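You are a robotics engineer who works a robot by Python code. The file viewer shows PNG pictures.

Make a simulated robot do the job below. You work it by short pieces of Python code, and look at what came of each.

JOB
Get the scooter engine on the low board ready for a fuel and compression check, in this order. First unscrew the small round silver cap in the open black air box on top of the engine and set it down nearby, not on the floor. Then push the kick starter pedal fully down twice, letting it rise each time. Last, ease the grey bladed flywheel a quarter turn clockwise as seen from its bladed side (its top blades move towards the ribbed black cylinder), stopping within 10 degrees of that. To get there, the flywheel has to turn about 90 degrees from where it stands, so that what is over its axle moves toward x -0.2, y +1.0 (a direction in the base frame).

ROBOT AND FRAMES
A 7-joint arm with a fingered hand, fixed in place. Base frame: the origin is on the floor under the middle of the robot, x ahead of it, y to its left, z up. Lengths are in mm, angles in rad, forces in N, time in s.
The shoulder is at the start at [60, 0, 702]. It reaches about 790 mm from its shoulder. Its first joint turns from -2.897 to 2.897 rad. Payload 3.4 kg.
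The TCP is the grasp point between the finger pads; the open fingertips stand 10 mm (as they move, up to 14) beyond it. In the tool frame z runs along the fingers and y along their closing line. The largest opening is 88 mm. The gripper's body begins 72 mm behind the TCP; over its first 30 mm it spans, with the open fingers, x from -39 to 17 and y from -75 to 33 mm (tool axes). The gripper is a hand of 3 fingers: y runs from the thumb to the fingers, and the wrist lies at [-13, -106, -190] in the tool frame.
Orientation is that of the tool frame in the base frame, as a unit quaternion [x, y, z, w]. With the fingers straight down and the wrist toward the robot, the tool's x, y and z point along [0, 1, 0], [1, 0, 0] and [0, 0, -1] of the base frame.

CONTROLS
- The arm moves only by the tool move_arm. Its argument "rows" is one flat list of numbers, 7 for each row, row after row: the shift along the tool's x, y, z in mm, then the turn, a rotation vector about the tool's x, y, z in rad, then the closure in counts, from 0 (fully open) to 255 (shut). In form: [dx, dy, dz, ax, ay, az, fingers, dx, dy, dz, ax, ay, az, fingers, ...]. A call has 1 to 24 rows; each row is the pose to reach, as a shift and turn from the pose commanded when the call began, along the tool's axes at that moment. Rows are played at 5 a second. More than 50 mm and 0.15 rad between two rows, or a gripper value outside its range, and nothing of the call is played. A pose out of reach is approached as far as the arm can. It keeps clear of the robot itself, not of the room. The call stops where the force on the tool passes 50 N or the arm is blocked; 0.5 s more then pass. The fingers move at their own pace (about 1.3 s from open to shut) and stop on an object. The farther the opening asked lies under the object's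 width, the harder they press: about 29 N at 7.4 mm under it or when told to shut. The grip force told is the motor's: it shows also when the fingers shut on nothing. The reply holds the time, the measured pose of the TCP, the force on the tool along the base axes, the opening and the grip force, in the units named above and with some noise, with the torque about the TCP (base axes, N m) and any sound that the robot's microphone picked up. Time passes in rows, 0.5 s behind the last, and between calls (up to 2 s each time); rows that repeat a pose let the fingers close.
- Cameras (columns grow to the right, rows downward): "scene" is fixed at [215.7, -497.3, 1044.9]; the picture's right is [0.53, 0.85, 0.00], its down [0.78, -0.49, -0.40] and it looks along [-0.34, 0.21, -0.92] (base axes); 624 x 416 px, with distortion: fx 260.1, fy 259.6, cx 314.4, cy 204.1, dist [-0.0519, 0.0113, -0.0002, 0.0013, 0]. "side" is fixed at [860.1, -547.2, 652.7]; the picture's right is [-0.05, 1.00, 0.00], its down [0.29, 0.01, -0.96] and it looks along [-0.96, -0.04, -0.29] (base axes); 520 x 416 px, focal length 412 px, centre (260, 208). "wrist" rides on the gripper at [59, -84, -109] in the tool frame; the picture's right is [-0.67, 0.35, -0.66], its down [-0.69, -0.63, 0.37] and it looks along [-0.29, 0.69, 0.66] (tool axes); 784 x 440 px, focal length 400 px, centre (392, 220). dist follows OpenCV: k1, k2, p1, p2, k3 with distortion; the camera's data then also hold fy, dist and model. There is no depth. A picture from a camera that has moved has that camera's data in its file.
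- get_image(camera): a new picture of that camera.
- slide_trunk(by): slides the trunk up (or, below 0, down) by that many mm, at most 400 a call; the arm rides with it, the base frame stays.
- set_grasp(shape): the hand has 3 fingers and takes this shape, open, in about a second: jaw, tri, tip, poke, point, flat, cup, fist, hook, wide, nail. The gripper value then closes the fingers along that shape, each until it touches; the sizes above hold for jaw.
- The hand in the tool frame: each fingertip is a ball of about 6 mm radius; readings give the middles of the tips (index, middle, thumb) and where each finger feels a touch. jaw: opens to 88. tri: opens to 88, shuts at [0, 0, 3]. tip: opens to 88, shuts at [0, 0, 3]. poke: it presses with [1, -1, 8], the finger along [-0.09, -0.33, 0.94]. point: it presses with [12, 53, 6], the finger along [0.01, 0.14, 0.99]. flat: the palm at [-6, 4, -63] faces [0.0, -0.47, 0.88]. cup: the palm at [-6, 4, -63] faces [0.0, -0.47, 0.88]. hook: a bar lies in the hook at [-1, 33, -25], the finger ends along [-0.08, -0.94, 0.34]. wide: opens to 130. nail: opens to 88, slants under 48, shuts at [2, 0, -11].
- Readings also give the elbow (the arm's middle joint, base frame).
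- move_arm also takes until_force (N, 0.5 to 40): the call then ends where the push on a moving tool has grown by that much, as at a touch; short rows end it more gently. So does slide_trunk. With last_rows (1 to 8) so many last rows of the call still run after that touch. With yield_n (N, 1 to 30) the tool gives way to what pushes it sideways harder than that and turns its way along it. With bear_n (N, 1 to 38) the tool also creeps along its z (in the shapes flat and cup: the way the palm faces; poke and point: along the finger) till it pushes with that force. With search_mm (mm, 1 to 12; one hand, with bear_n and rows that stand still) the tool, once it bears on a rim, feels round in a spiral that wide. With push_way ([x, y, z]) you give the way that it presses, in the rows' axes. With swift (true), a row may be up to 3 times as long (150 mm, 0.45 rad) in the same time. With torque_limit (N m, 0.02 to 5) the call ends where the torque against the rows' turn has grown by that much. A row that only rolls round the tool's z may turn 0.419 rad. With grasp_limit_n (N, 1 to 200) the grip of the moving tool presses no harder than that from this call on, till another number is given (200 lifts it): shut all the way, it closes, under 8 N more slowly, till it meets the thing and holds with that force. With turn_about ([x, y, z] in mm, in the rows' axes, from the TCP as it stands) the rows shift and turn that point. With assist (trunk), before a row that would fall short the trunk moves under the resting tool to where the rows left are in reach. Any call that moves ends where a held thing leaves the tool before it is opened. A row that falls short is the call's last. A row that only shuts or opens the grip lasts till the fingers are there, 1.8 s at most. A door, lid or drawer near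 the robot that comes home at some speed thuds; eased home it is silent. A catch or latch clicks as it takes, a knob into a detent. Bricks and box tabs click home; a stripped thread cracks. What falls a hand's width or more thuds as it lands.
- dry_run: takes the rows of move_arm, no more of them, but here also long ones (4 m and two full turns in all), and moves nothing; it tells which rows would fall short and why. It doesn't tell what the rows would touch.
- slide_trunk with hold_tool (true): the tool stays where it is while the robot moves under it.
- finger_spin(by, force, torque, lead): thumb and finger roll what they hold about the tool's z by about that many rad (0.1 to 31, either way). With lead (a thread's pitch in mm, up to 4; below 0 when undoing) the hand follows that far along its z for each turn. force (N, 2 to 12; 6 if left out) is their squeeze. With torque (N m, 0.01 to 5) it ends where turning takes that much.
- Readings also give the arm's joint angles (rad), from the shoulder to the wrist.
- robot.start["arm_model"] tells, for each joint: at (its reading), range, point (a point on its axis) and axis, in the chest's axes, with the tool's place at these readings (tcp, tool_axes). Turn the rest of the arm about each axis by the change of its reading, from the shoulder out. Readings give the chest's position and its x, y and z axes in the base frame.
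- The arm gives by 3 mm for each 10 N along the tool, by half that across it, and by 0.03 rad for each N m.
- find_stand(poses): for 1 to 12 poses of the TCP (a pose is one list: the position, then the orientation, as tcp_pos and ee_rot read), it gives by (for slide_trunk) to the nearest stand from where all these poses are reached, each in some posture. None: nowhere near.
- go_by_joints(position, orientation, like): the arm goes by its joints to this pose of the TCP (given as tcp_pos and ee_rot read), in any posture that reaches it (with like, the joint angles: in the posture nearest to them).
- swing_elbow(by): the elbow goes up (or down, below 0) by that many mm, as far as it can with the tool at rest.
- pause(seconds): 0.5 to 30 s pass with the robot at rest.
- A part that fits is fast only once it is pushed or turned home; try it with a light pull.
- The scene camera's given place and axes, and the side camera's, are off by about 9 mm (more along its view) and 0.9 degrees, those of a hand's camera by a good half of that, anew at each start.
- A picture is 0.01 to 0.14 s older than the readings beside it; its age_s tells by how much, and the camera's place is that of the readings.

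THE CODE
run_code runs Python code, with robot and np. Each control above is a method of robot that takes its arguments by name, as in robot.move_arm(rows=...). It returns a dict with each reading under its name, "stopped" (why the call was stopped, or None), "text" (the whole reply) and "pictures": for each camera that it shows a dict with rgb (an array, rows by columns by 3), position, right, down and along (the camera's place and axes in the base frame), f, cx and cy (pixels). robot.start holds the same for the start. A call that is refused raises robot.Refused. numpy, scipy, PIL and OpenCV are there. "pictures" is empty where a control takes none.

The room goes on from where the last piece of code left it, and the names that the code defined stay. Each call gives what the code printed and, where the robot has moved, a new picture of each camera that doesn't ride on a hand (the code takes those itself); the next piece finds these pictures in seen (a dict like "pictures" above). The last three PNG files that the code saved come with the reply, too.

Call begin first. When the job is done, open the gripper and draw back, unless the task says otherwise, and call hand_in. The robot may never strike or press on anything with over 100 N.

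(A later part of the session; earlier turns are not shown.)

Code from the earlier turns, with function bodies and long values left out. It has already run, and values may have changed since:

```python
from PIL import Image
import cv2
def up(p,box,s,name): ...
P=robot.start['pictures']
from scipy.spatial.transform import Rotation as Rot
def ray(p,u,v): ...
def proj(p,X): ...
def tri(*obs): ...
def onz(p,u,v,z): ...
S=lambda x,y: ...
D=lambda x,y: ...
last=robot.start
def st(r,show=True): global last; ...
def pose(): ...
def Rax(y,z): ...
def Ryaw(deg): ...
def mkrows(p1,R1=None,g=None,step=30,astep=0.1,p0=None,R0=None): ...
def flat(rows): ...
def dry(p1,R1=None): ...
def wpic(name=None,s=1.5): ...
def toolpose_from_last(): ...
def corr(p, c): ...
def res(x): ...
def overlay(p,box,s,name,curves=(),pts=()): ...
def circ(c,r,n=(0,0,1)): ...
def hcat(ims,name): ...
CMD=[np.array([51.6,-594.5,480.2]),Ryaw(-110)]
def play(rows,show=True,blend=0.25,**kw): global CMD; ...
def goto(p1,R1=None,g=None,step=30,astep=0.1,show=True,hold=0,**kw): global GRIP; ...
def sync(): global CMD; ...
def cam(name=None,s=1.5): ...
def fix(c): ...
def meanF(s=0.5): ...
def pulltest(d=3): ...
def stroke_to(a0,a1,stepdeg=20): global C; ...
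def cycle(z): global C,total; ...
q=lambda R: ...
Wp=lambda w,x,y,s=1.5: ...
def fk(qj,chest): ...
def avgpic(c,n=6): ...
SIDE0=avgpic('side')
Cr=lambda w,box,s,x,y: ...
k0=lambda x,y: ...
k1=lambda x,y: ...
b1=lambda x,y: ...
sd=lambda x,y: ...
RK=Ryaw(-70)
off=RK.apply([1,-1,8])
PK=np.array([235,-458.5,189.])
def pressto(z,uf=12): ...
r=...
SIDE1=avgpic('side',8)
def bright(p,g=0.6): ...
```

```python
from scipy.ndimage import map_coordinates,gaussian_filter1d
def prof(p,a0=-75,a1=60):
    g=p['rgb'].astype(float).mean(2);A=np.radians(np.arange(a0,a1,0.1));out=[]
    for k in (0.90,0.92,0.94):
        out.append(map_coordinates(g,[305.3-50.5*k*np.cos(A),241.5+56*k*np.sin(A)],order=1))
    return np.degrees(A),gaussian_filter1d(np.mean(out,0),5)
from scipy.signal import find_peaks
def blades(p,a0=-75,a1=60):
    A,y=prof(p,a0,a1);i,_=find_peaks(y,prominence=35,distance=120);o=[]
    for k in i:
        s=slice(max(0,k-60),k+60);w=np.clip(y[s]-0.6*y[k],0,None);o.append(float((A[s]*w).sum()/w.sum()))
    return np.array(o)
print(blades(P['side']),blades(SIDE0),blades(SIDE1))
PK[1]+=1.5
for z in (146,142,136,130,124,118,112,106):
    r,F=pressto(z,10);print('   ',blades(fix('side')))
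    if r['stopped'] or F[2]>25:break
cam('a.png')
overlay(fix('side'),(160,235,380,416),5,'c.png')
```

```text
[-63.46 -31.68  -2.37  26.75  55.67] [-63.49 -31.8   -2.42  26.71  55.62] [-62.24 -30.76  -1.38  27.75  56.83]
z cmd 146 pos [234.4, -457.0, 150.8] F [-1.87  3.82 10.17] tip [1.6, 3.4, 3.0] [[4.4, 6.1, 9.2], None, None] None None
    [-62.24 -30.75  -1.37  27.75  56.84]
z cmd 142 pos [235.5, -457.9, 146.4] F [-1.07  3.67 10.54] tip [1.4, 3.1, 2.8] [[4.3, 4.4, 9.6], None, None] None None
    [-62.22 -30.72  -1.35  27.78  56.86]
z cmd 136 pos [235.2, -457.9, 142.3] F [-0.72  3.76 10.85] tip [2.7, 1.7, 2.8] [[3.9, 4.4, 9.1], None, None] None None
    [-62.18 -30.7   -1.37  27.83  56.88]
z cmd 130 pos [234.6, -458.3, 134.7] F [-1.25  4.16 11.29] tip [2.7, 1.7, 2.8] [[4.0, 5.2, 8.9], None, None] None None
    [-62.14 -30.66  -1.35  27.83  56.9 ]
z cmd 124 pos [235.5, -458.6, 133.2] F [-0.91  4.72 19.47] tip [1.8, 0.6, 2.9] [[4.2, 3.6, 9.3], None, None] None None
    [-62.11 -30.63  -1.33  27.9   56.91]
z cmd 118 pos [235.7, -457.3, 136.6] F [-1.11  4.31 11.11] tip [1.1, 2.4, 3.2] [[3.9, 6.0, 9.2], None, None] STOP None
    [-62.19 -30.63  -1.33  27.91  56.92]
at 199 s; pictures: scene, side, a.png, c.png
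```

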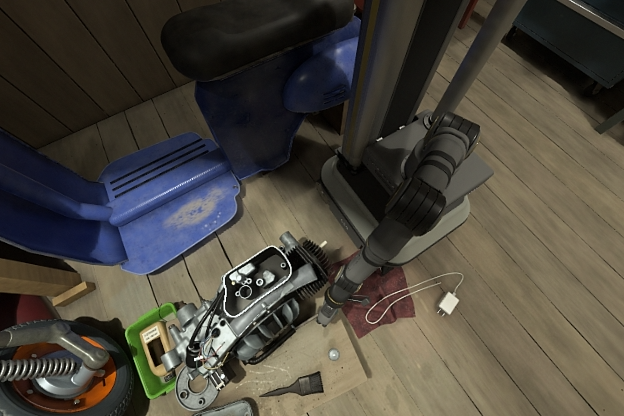

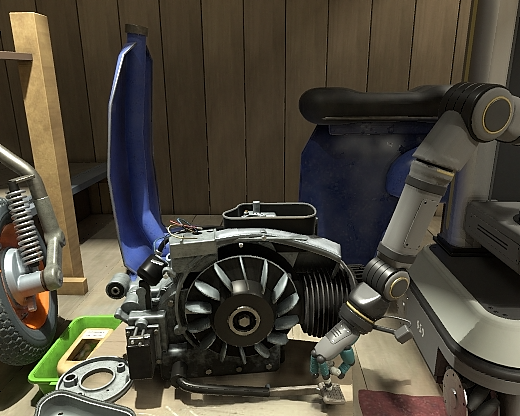

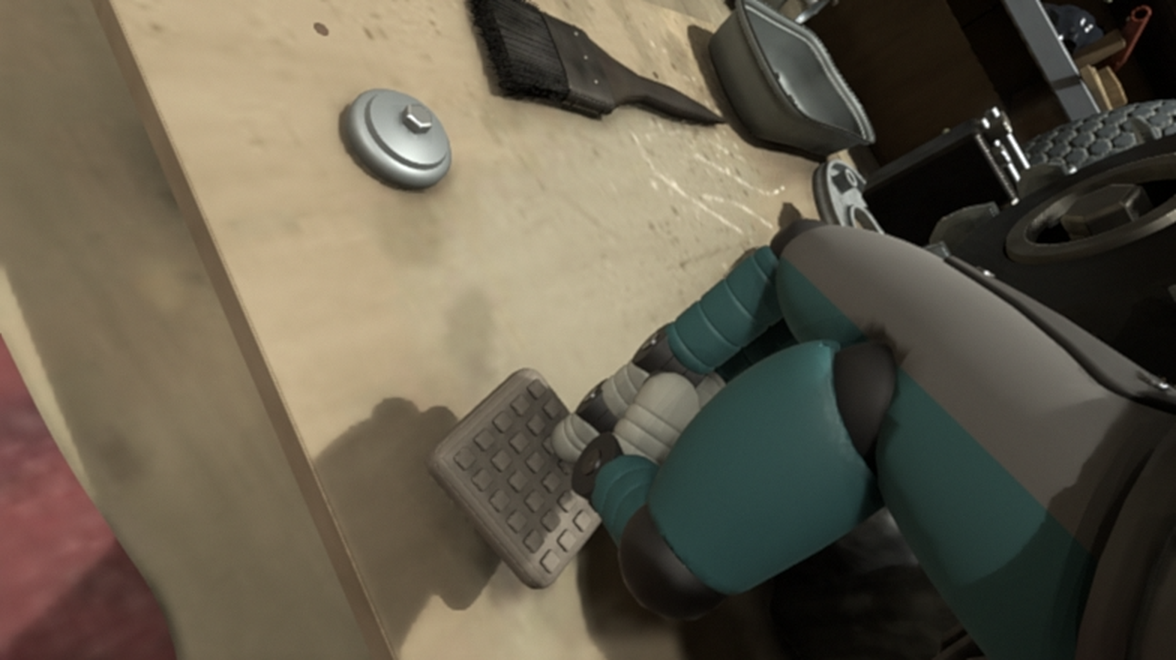

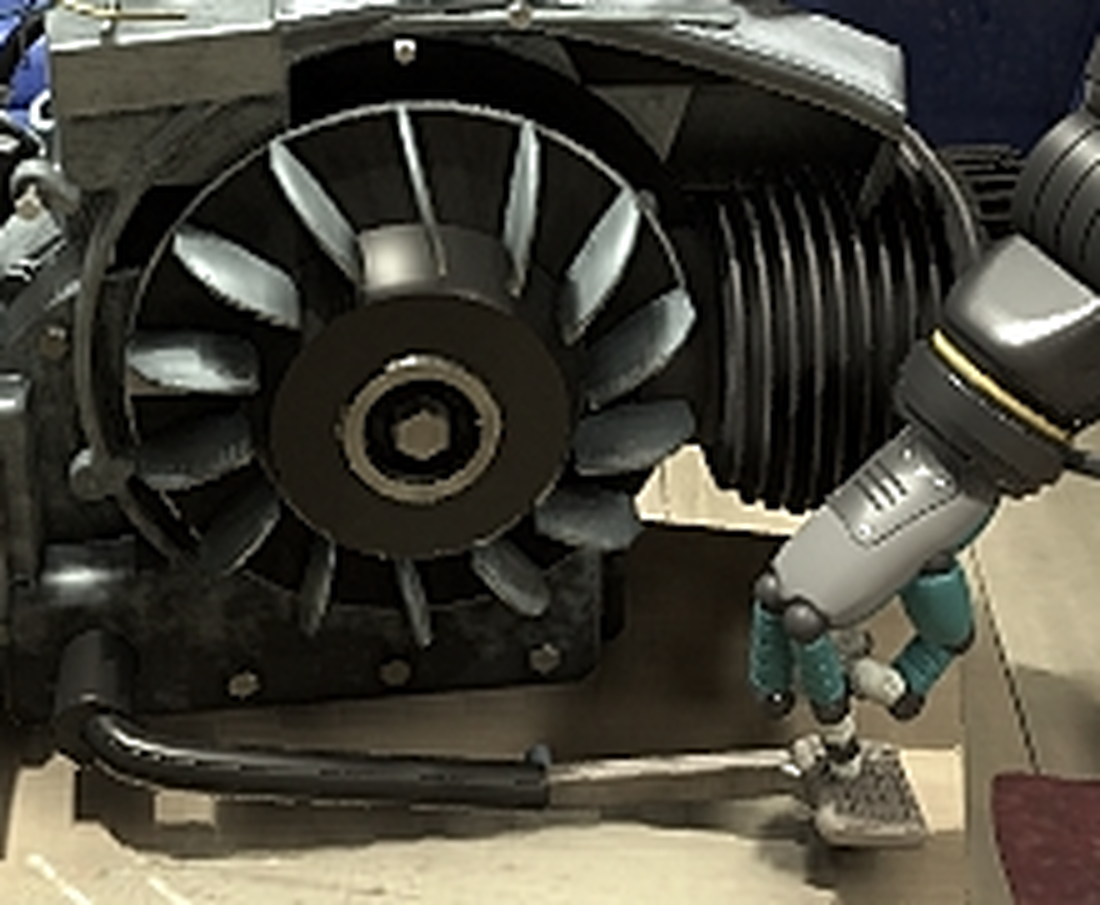

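```python
r=goto([PK[0],PK[1],128],RK,step=2,show=False);print(meanF(),last['tcp_pos'],last['torque'])
sa=avgpic('side',3)
r=goto([PK[0],PK[1],121],RK,step=2,show=False);print(meanF(),last['tcp_pos'],last['torque'],r.get('sound'))
sb=avgpic('side',3)
hcat([overlay(s,(255,360,355,416),8,None) for s in (sa,sb)],'a.png')
r=goto([PK[0],PK[1]-1.5,205],RK,step=6);print(r.get('sound'))
st(robot.pause(seconds=1.0))
sc=avgpic('side',3);print(blades(sc))
hcat([overlay(s,(255,340,355,416),8,None) for s in (SIDE0,sc)],'b.png')
```

```text
[ 1.61  4.24 21.98] [235.0, -459.7, 133.4] [-0.05, -0.13, 0.02]
[-0.74  2.1  33.87] [236.1, -461.3, 132.3] [0.03, -0.14, 0.02] None
t 206.3 pos [234.3, -459.3, 200.4] rot [0.985, 0.174, -0.003, -0.004] F [-0.1, 0.1, -0.2] T [0.0, 0.01, 0.02] gap 0.0 0.0 stopped None
None
t 207.3 pos [234.2, -459.3, 200.3] rot [0.985, 0.174, -0.003, -0.004] F [0.5, -0.2, 0.3] T [0.01, -0.02, -0.04] gap 0.0 0.1 stopped None
[-62.14 -30.53  -1.29  27.92  56.85]
at 207 s; pictures: scene, side, a.png, b.png
```

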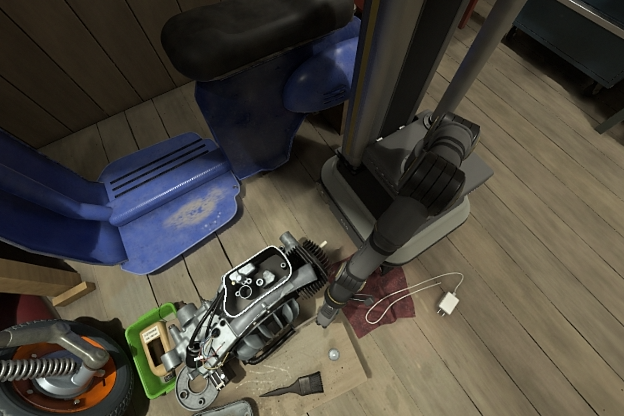

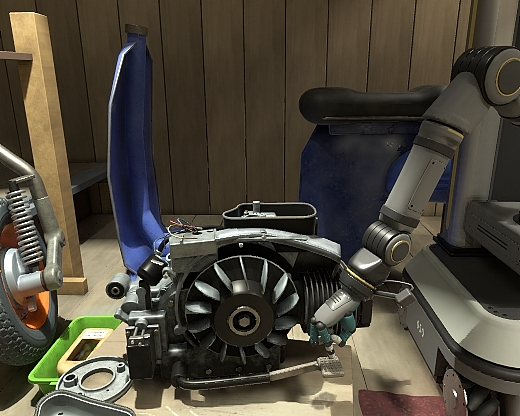

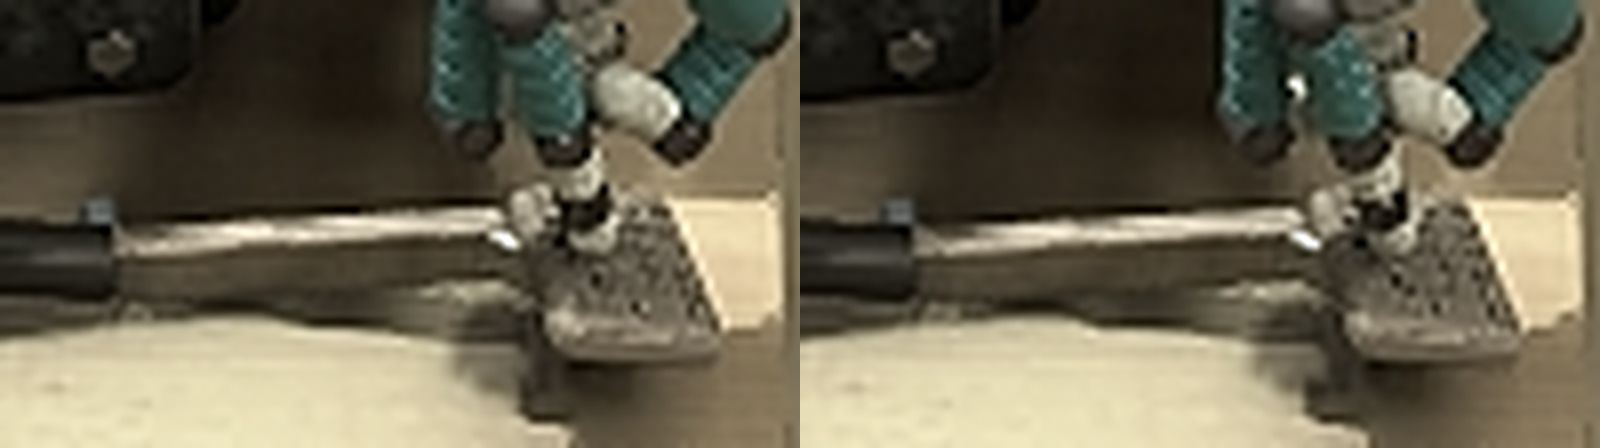

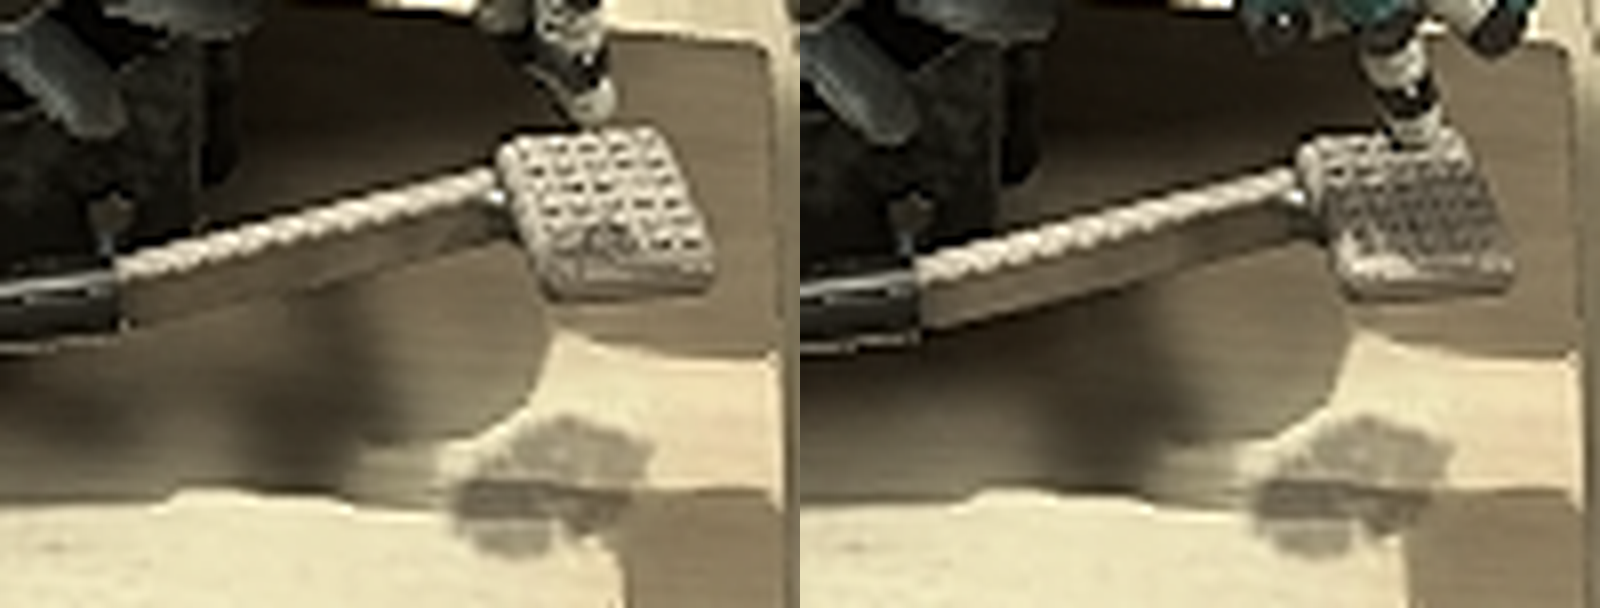

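```python
sync()
r=goto([235,-458.5,192],RK,step=4,show=False)
r=goto([235,-457.5,160],RK,step=5,show=False);print(meanF(),last['tcp_pos'],blades(fix('side')))
r=goto([235,-457,133],RK,step=5,show=False);print(meanF(),last['tcp_pos'],blades(fix('side')))
for z in (127,123,120):
    r=goto([235,-457,z],RK,step=2,show=False);F=meanF();print(z,F,last['tcp_pos'],last['torque'],r.get('sound'))
    if F[2]>22:break
s2=avgpic('side',3)
r=goto([235,-458.5,215],RK,step=6);print(r.get('sound'))
st(robot.pause(seconds=1.0))
sc=avgpic('side',3);print(blades(sc))
hcat([overlay(s,(255,340,355,416),6,None) for s in (sb,s2,sc)],'b.png')
```

```text
[0.19 3.96 9.06] [236.1, -456.4, 164.9] [-46.71 -16.86  12.35  41.62]
[-1.62  6.54 11.4 ] [234.6, -454.5, 137.1] [-61.81 -30.05  -0.91  28.35]
127 [-0.5   6.88 14.81] [236.0, -456.1, 132.0] [0.02, -0.09, 0.03] None
123 [-0.54  4.71 20.72] [235.6, -458.4, 130.9] [0.01, -0.09, 0.04] None
120 [-0.55  2.19 24.49] [236.7, -459.2, 131.4] [0.03, -0.1, 0.03] None
t 221.5 pos [236.2, -456.1, 215.4] rot [0.985, 0.175, 0.001, 0.0] F [0.4, -0.5, 0.3] T [0.0, -0.01, 0.0] gap 0.0 0.1 stopped None
None
t 222.5 pos [236.3, -456.3, 215.4] rot [0.985, 0.175, 0.001, 0.0] F [-0.2, 0.0, 0.8] T [0.0, -0.02, 0.0] gap 0.0 0.0 stopped None
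[-61.8  -30.04  -0.9   28.36]
at 222 s; pictures: scene, side, b.png
```

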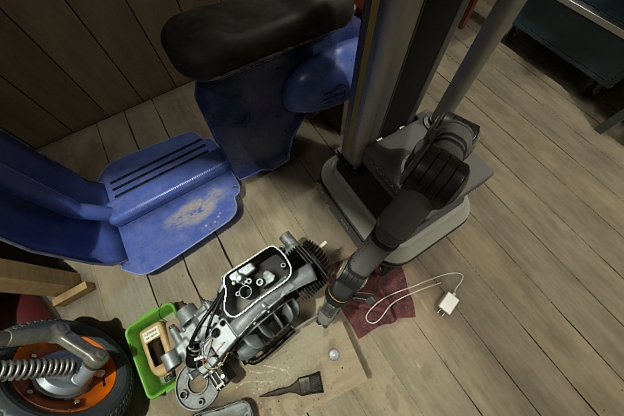

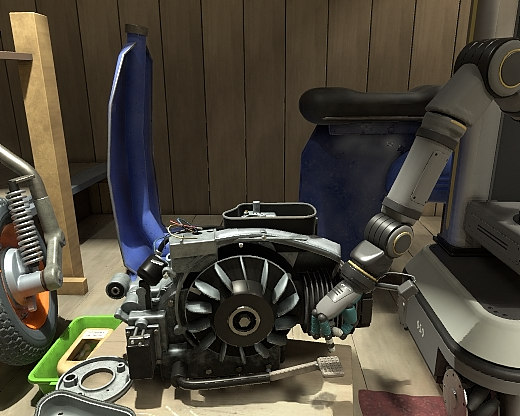

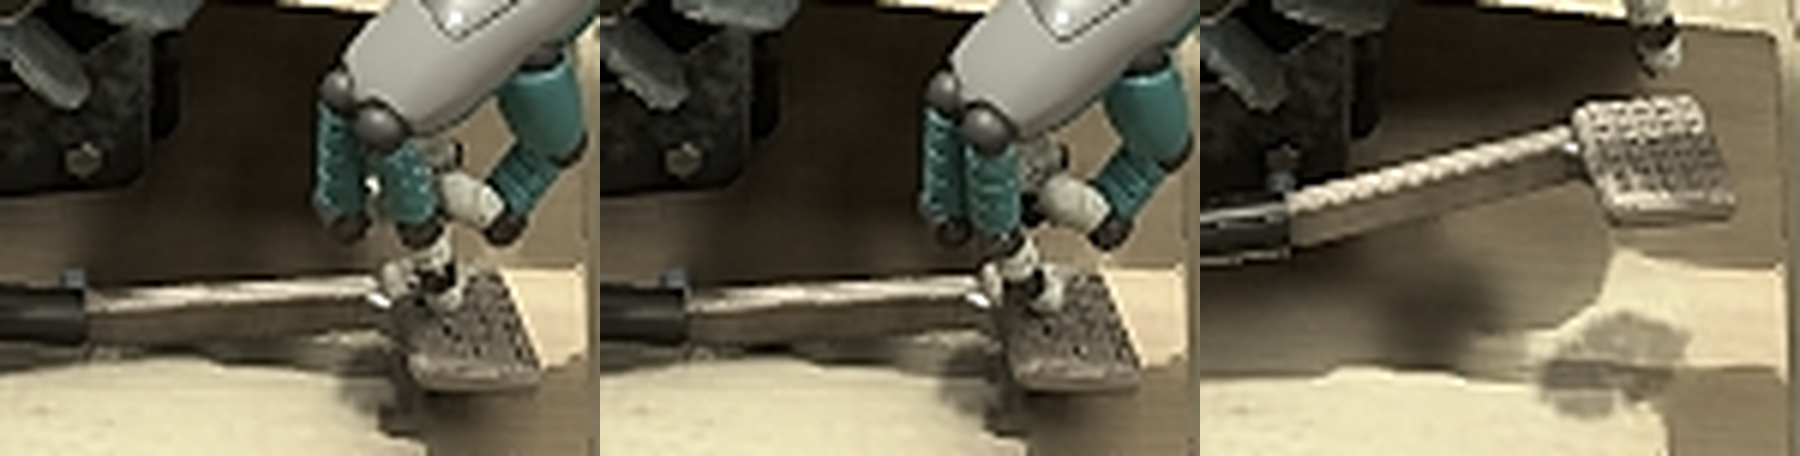

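```python
r=goto([300,-420,300],RK,step=20)
SIDE2=avgpic('side',8);SC2=avgpic('scene',6)
N=np.array([0.98,0.2,0]);N/=np.linalg.norm(N);U=np.array([-N[1],N[0],0]);Z=np.array([0,0,1.])
def onplane(p,u,v,d):
    o,r=ray(p,u,v);return o+r*(d-o@N)/(r@N)
def rect(p,d,c,R=130,s=3):
    g=np.arange(-R,R,1/s);uu,zz=np.meshgrid(g,-g)
    X=(d*N+c[0]*U+c[1]*Z)[None,None]+uu[...,None]*U+zz[...,None]*Z
    Y=X-p['position'];w=Y@p['along'];x=(Y@p['right'])/w*p['f']+p['cx'];y=(Y@p['down'])/w*p['f']+p['cy']
    return cv2.remap(p['rgb'],x.astype(np.float32),y.astype(np.float32),cv2.INTER_CUBIC)
for d in (80,50,20,0):
    h=onplane(SIDE2,244,320,d);t=onplane(SIDE2,241.5,255,d);l=onplane(SIDE2,186,308,d)
    print(d,'hub',h@U,h[2],'rim top',t@U,t[2],'left',l@U,l[2])
hcat([Image.fromarray(rect(bright(s),25,(-640,255))) for s in (SIDE0,SIDE2)],'a.png')
hcat([overlay(bright(s),(205,275,285,355),10,None) for s in (SIDE0,SIDE2)],'b.png')
```

```text
t 224.1 pos [301.1, -418.1, 300.4] rot [0.985, 0.175, 0.001, 0.001] F [-0.1, -0.3, 0.2] T [0.0, -0.01, -0.04] gap 0.0 0.0 stopped None
80 hub -635.0848257286946 240.9987572590088 rim top -637.971162491035 368.8746288517037 left -737.0812657375315 274.8755501769206
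50 hub -631.7303962693188 222.09347230262028 rim top -634.7492733626254 355.8413927028709 left -738.4105038572629 257.52588457999224
20 hub -628.375966809943 203.18818734623176 rim top -631.5273842342159 342.8081565540381 left -739.7397419769947 240.1762189830639
0 hub -626.1396805036924 190.58466404197276 rim top -629.3794581486096 334.11933245481623 left -740.6259007234823 228.60977525177833
at 224 s; pictures: scene, side, a.png, b.png
```

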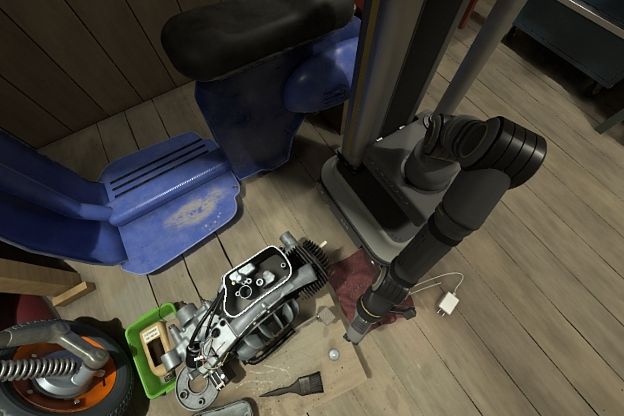

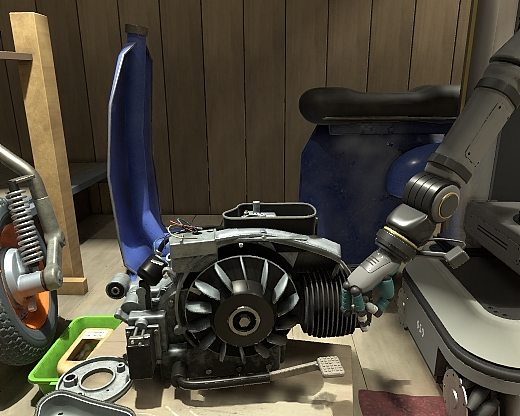

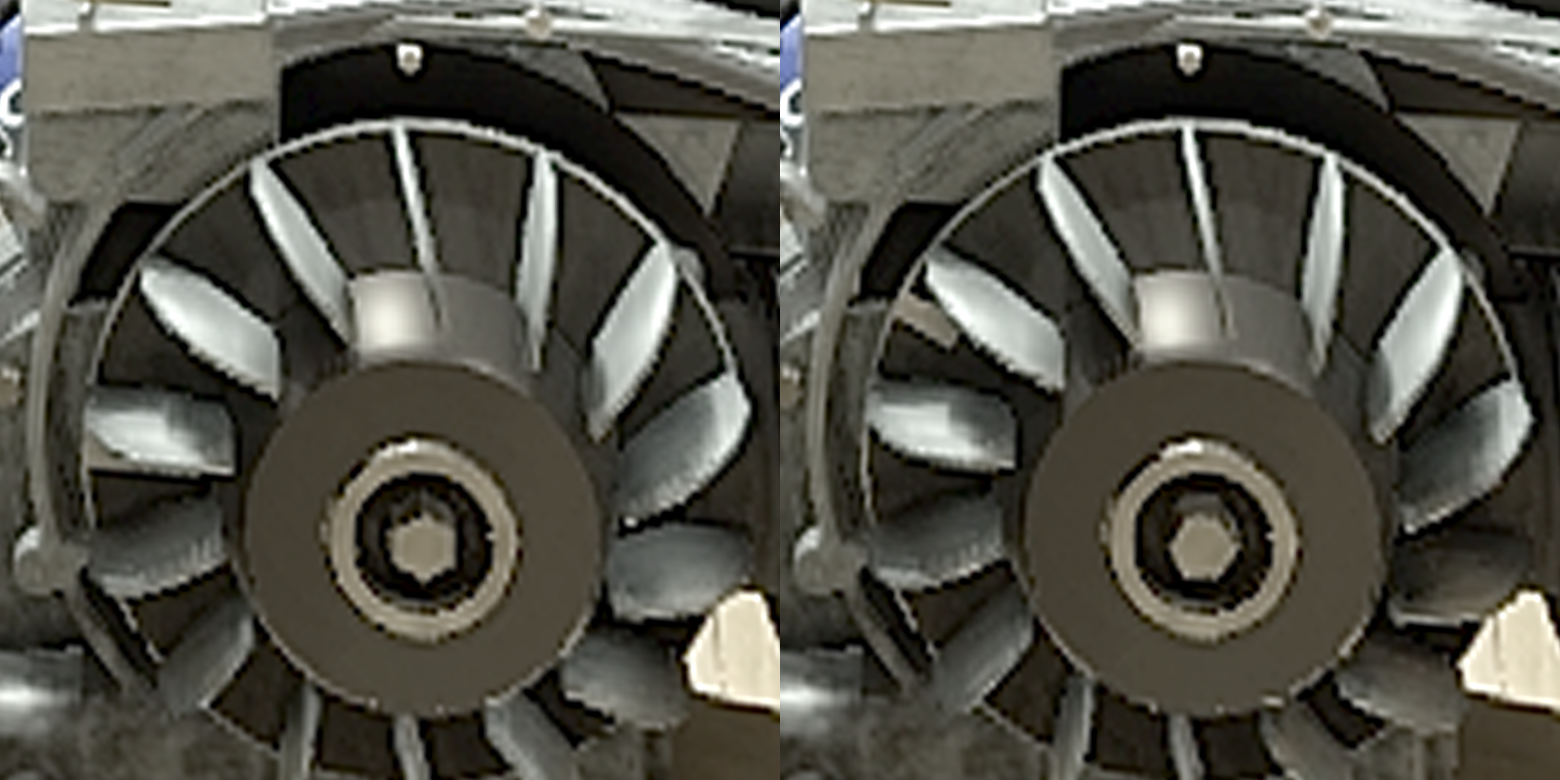

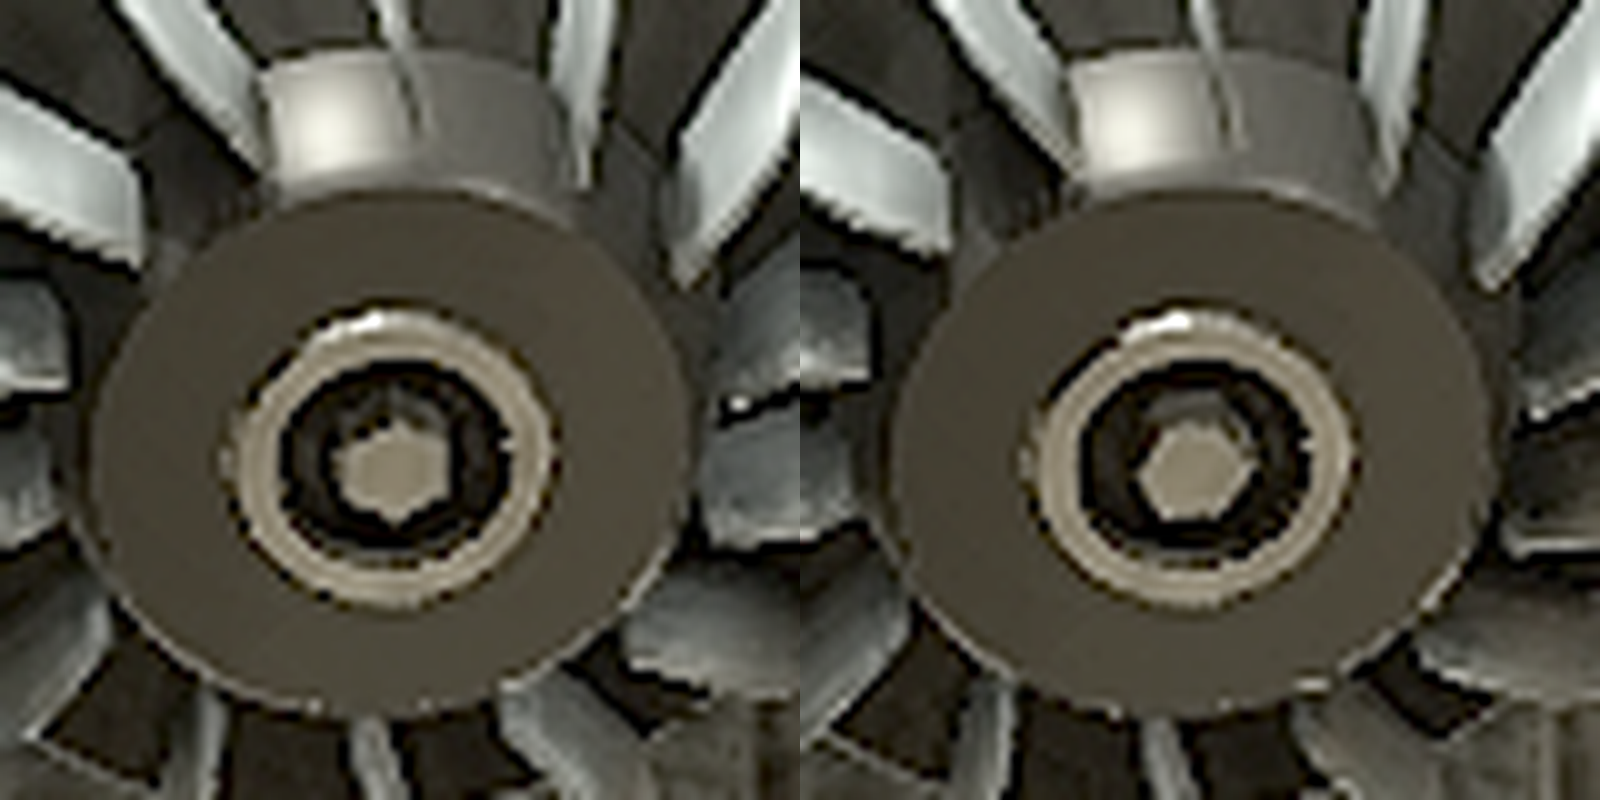

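```python
def E(n,u,z):return n*N+u*U+z*Z
def inE(X):X=np.array(X);return np.array([X@N,X@U,X[2]])
def Rt(t,sw=0):
    t=np.radians(t);R=Rax(-U,-N*np.sin(t)-Z*np.cos(t))
    return Rot.from_rotvec(Z*np.radians(sw))*R
r=st(robot.set_grasp(shape='point'));print(r['fingertips'])
dry(E(215,-540,345),Rt(50))
r=goto(E(215,-540,345),Rt(50),step=20,astep=0.08);print(r['joint angles'],r['fingertips'])
WF=[cam('a.png')]
```

```text
t 225.7 pos [300.9, -418.1, 300.1] rot [0.985, 0.175, 0.001, 0.0] F [0.3, 0.7, -1.0] T [-0.02, 0.02, 0.0] gap 0.0 0.1 stopped None
[[12.0, 54.8, -0.4], [-7.5, -6.7, -43.8], [16.6, 28.0, -23.1]]
every row is in reach
fingertips at the last pose, as now bent (base frame): [[337.0, -540.0, 337.0], [345.0, -476.0, 380.0], [351.0, -510.0, 348.0]]
t 228.6 pos [319.4, -484.8, 344.4] rot [0.902, 0.09, -0.421, 0.043] F [0.3, 0.4, 0.1] T [0.0, -0.04, 0.02] gap 80.5 0.1 stopped None
[0.225, 1.375, -1.045, 1.143, -0.026, 0.841, 0.51] [[12.0, 53.1, -0.2], [-7.5, -6.7, -48.2], [14.7, 26.2, -23.1]]
at 229 s; pictures: scene, side, a.png
```

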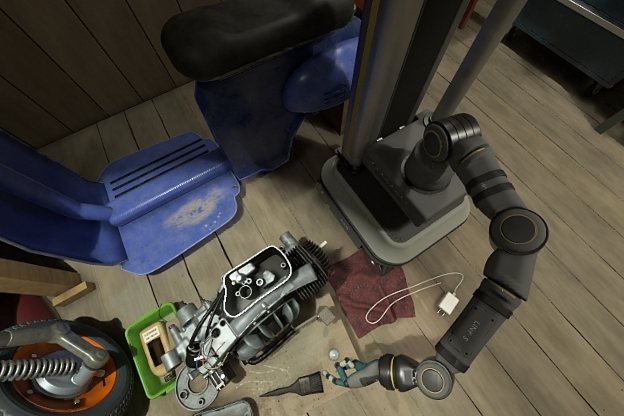

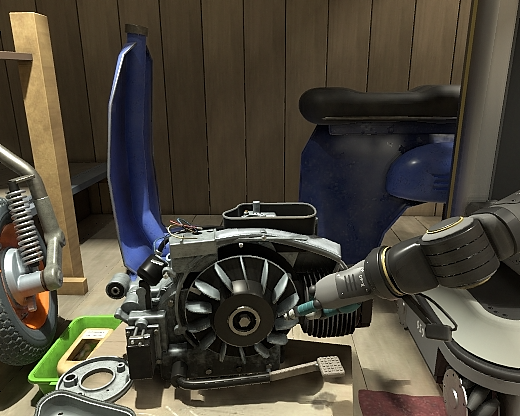

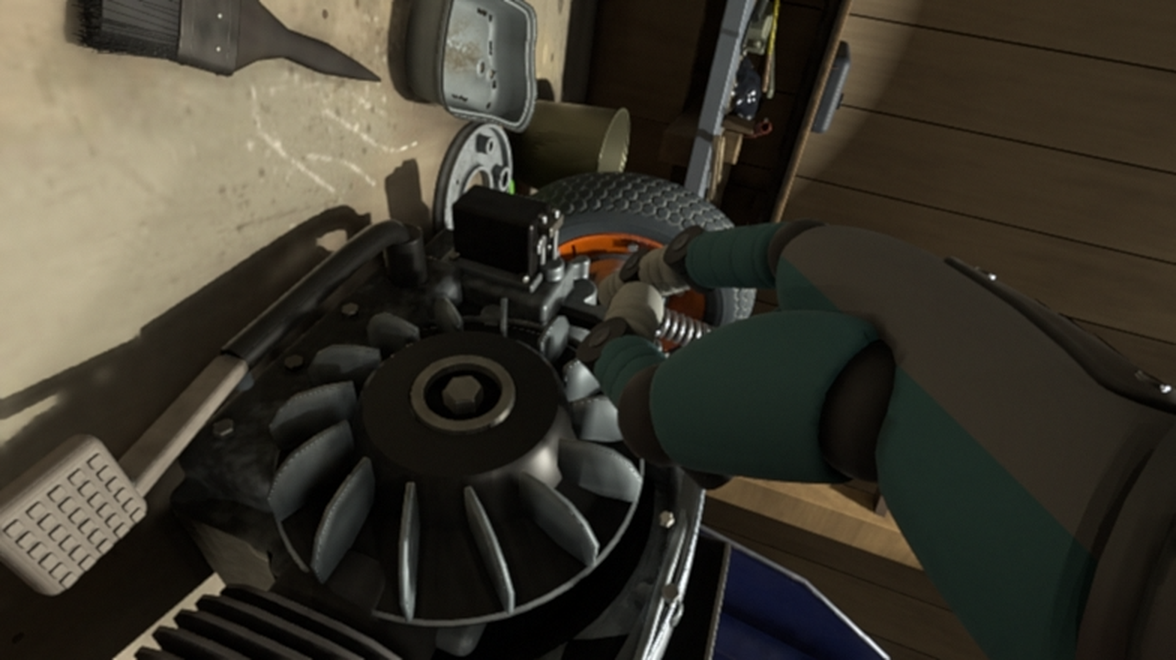

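```python
r=goto(E(200,-600,400),Rt(35),step=20,astep=0.08);print(r['joint angles'])
WF.append(cam())
r=goto(E(190,-580,310),Rt(55),step=20,astep=0.08);print(r['joint angles'])
WF.append(cam())
for i,w in enumerate(WF):
    overlay(bright(w,0.7),(100,140,500,440),3.5,'abc'[i]+'.png')
```

```text
t 230.2 pos [316.3, -547.6, 401.0] rot [0.949, 0.093, -0.301, 0.031] F [-1.2, 0.5, 0.3] T [0.01, -0.02, 0.02] gap 80.5 0.0 stopped None
[0.49, 1.204, -0.942, 0.96, 0.073, 0.822, 0.342]
t 231.7 pos [302.2, -530.3, 309.4] rot [0.882, 0.087, -0.46, 0.049] F [-0.9, 0.3, 0.7] T [-0.02, -0.01, -0.01] gap 80.5 0.1 stopped None
[0.44, 1.562, -1.042, 0.812, -0.065, 0.93, 0.527]
at 232 s; pictures: scene, side, a.png, b.png, c.png
```

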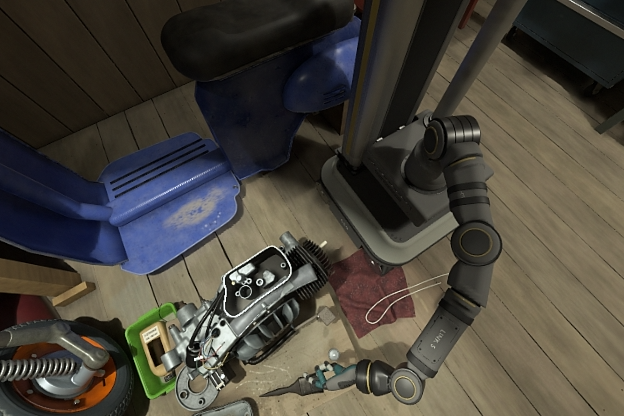

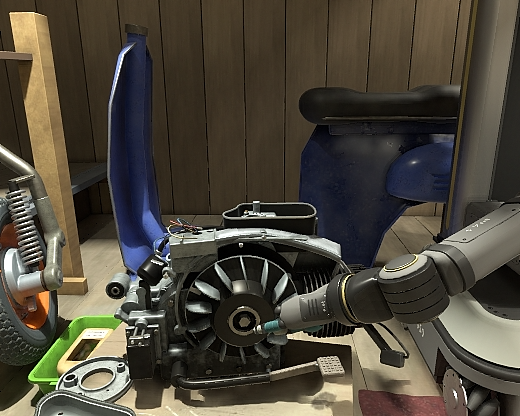

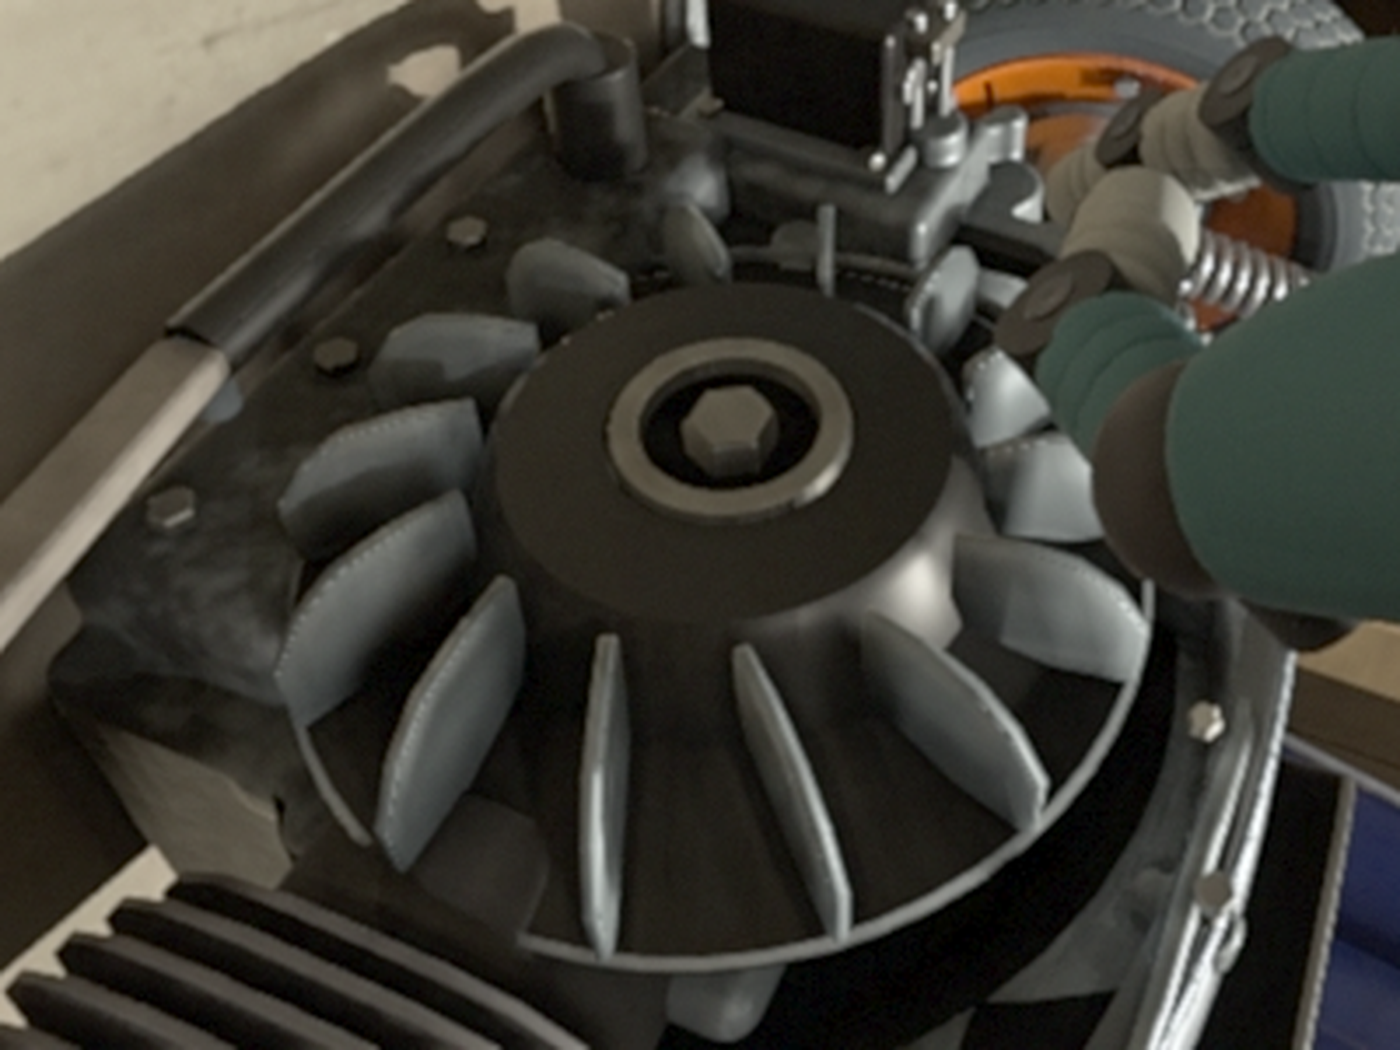

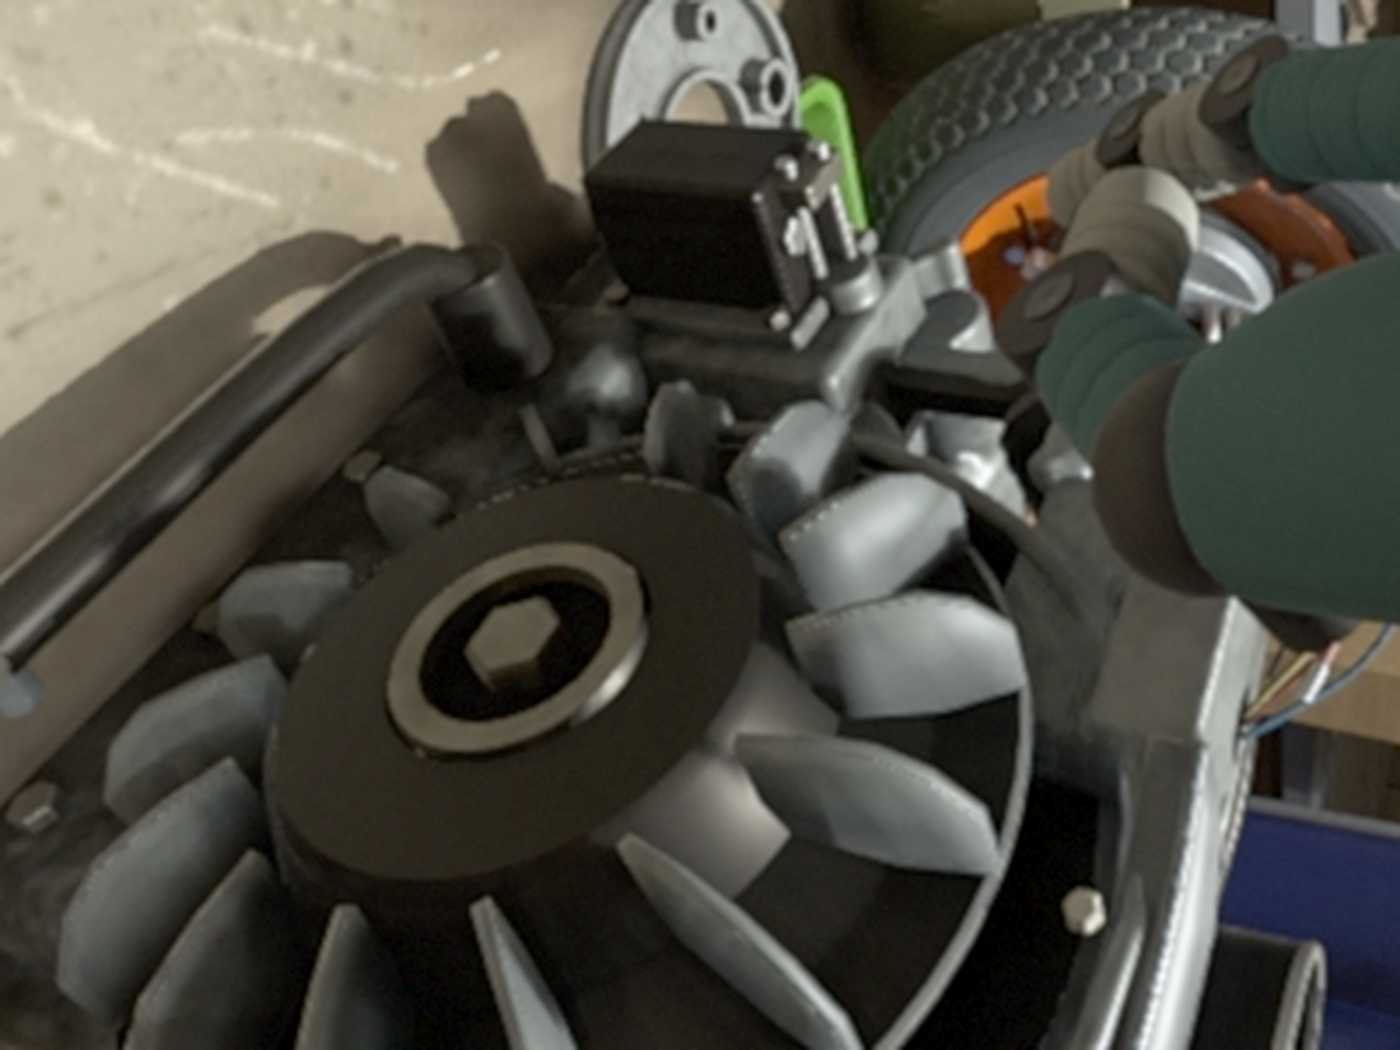

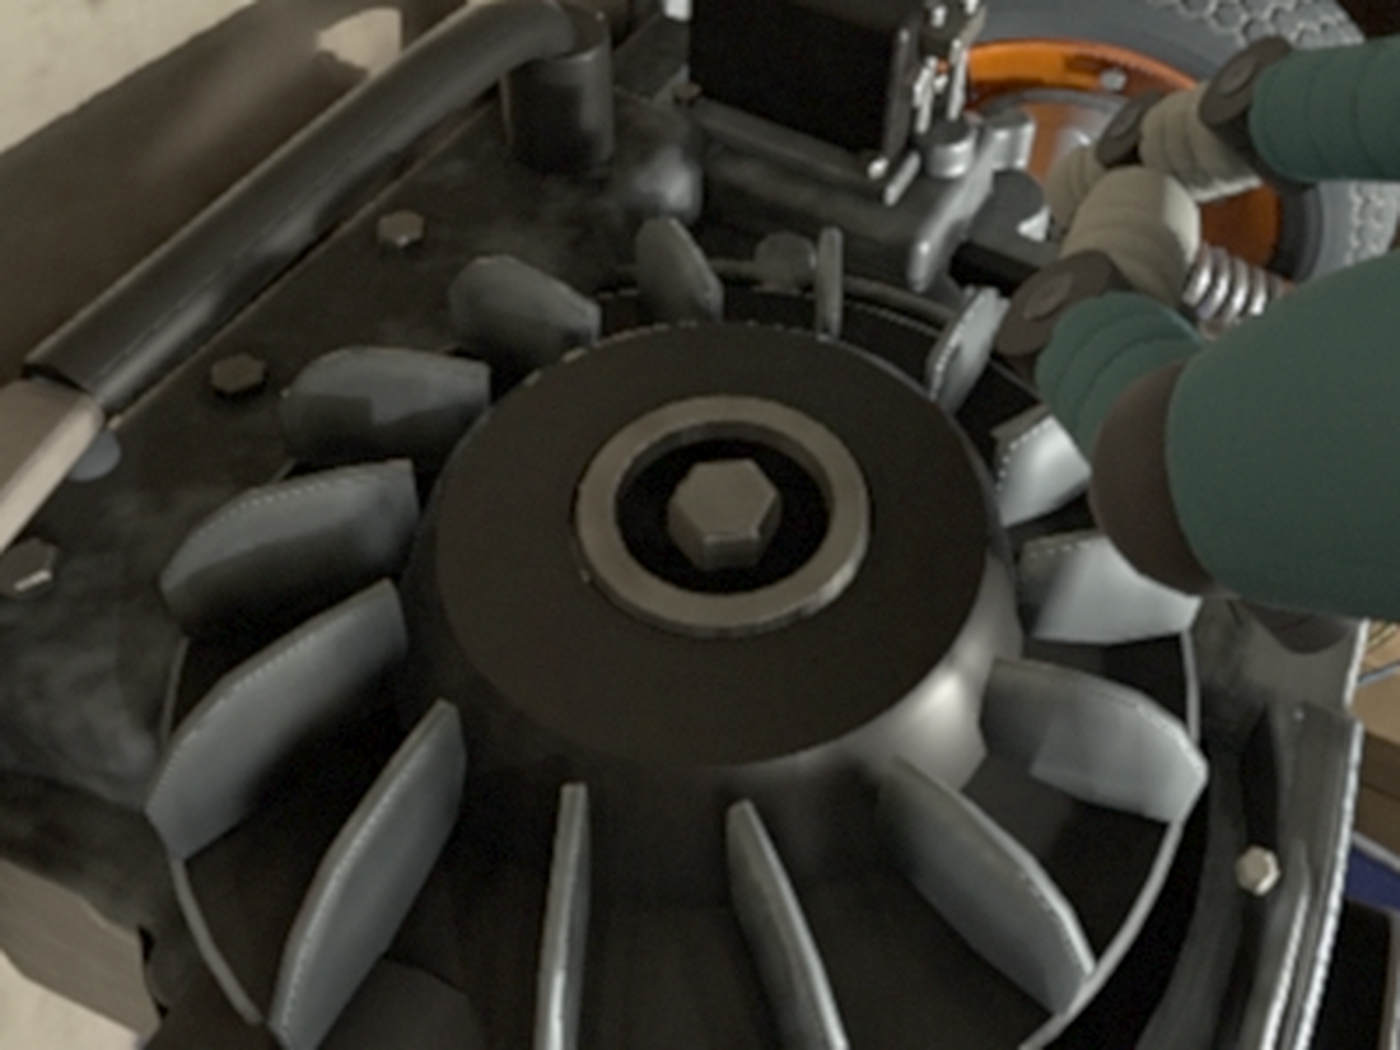

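```python
f=lambda i,x,y:Cr(WF[i],(100,140),3.5,x,y)
pts={'nut':[(0,729,418),(1,513,634),(2,724,497)],'bolt':[(0,1207,720),(1,1083,910),(2,1257,870)],
'b1':[(0,470,400),(1,270,657),(2,408,462)],'b2':[(0,459,491),(1,231,759),(2,387,581)],'b3':[(0,503,577),(1,251,852),(2,445,702)],
'b4':[(0,608,636),(1,347,906),(2,574,787)],'b5':[(0,743,648),(1,483,900),(2,740,803)],'b6':[(0,868,615),(1,624,838),(2,893,760)],'b7':[(0,960,535),(1,738,737),(2,995,660)],
'o2':[(0,278,680),(1,60,975),(2,148,810)],'o7':[(0,1147,630),(1,985,825),(2,1205,765)],'root7':[(0,1122,682),(1,995,875),(2,1175,820)],
'pin':[(0,225,405),(1,20,695),(2,95,455)],'pivot':[(0,595,55),(1,470,270),(2,560,25)],'case bolt':[(0,170,505),(1,33,805),(2,28,562)],'case bolt2':[(0,466,232),(1,362,465),(2,400,228)]}
T3={}
for k,v in pts.items():
    X,e=tri(*[f(*o) for o in v]);T3[k]=inE(X)
    d=T3[k]-T3['nut'];print(k,T3[k],e,'r %.1f ang %.1f'%(np.hypot(d[1],d[2]),np.degrees(np.arctan2(d[1],d[2]))))
print('tcp at pedal',inE([235,-457,165]))
```

```text
nut [  81.29 -639.92  246.4 ] [0.4, 1.1, 1.1] r 0.0 ang 0.0
bolt [  30.31 -638.32  373.81] [1.0, 0.6, 1.3] r 127.4 ang 0.7
b1 [  76.8  -622.51  185.98] [0.4, 0.9, 1.4] r 62.9 ang 163.9
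b2 [  79.42 -597.59  201.29] [0.7, 1.0, 1.4] r 61.9 ang 136.8
b3 [  81.65 -581.28  225.32] [0.3, 0.9, 1.2] r 62.3 ang 109.8
b4 [  79.9  -578.32  252.38] [0.4, 1.0, 1.4] r 61.9 ang 84.5
b5 [  79.75 -587.05  278.79] [0.5, 1.0, 1.2] r 62.0 ang 58.5
b6 [  79.67 -604.97  299.12] [0.5, 1.4, 1.1] r 63.3 ang 33.5
b7 [  78.21 -632.01  308.81] [1.0, 0.5, 1.3] r 62.9 ang 7.2
o2 [  60.86 -552.58  185.06] [1.3, 2.6, 1.7] r 106.7 ang 125.1
o7 [  52.97 -641.58  354.61] [0.8, 1.2, 0.6] r 108.2 ang -0.9
root7 [  32.16 -639.63  353.09] [0.9, 0.6, 0.9] r 106.7 ang 0.2
pin [  85.58 -594.18  142.65] [0.8, 1.6, 1.4] r 113.4 ang 156.2
pivot [  68.01 -767.81  124.69] [1.1, 0.5, 1.1] r 176.6 ang -133.6
case bolt [  41.64 -586.87  116.18] [0.2, 0.9, 1.1] r 140.6 ang 157.8
case bolt2 [  35.96 -706.69  113.29] [0.7, 2.0, 1.9] r 148.9 ang -153.4
tcp at pedal [ 138.87 -494.76  165.  ]
at 232 s; pictures: none, as the robot has not moved
```

```python
TIP=np.array([12,53,0.])
def tipto(X,R,**kw):return goto(np.array(X)-R.apply(TIP),R,**kw)
def tipE():
    p,R=pose();return inE(p+R.apply(last['fingertips'][0]))
R25=Rt(25)
tipto(E(200,-497,260),R25,step=20,astep=0.08,show=False)
tipto(E(139,-495,215),R25,step=15,show=False)
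print(tipE(),blades(fix('side')))
r=tipto(E(139,-495,183),R25,step=2,until_force=2);print(tipE(),blades(fix('side')))
cam('a.png')
overlay(fix('side'),(160,235,400,416),5,'c.png')
```

```text
[ 138.4  -495.31  214.83] [-61.8  -30.05  -0.9   28.36]
t 239.2 pos [213.8, -408.4, 191.2] rot [0.971, 0.096, -0.217, 0.023] F [0.8, 0.9, 1.5] T [-0.02, -0.02, -0.01] gap 80.5 0.0 stopped stopped in row 16: the force on the tool changed by as much as was asked; the commanded pose now lies on the row's line, as far along as the tool got
[ 138.57 -496.06  186.43] [-61.81 -30.05  -0.91  28.36]
at 239 s; pictures: scene, side, a.png, c.png
```

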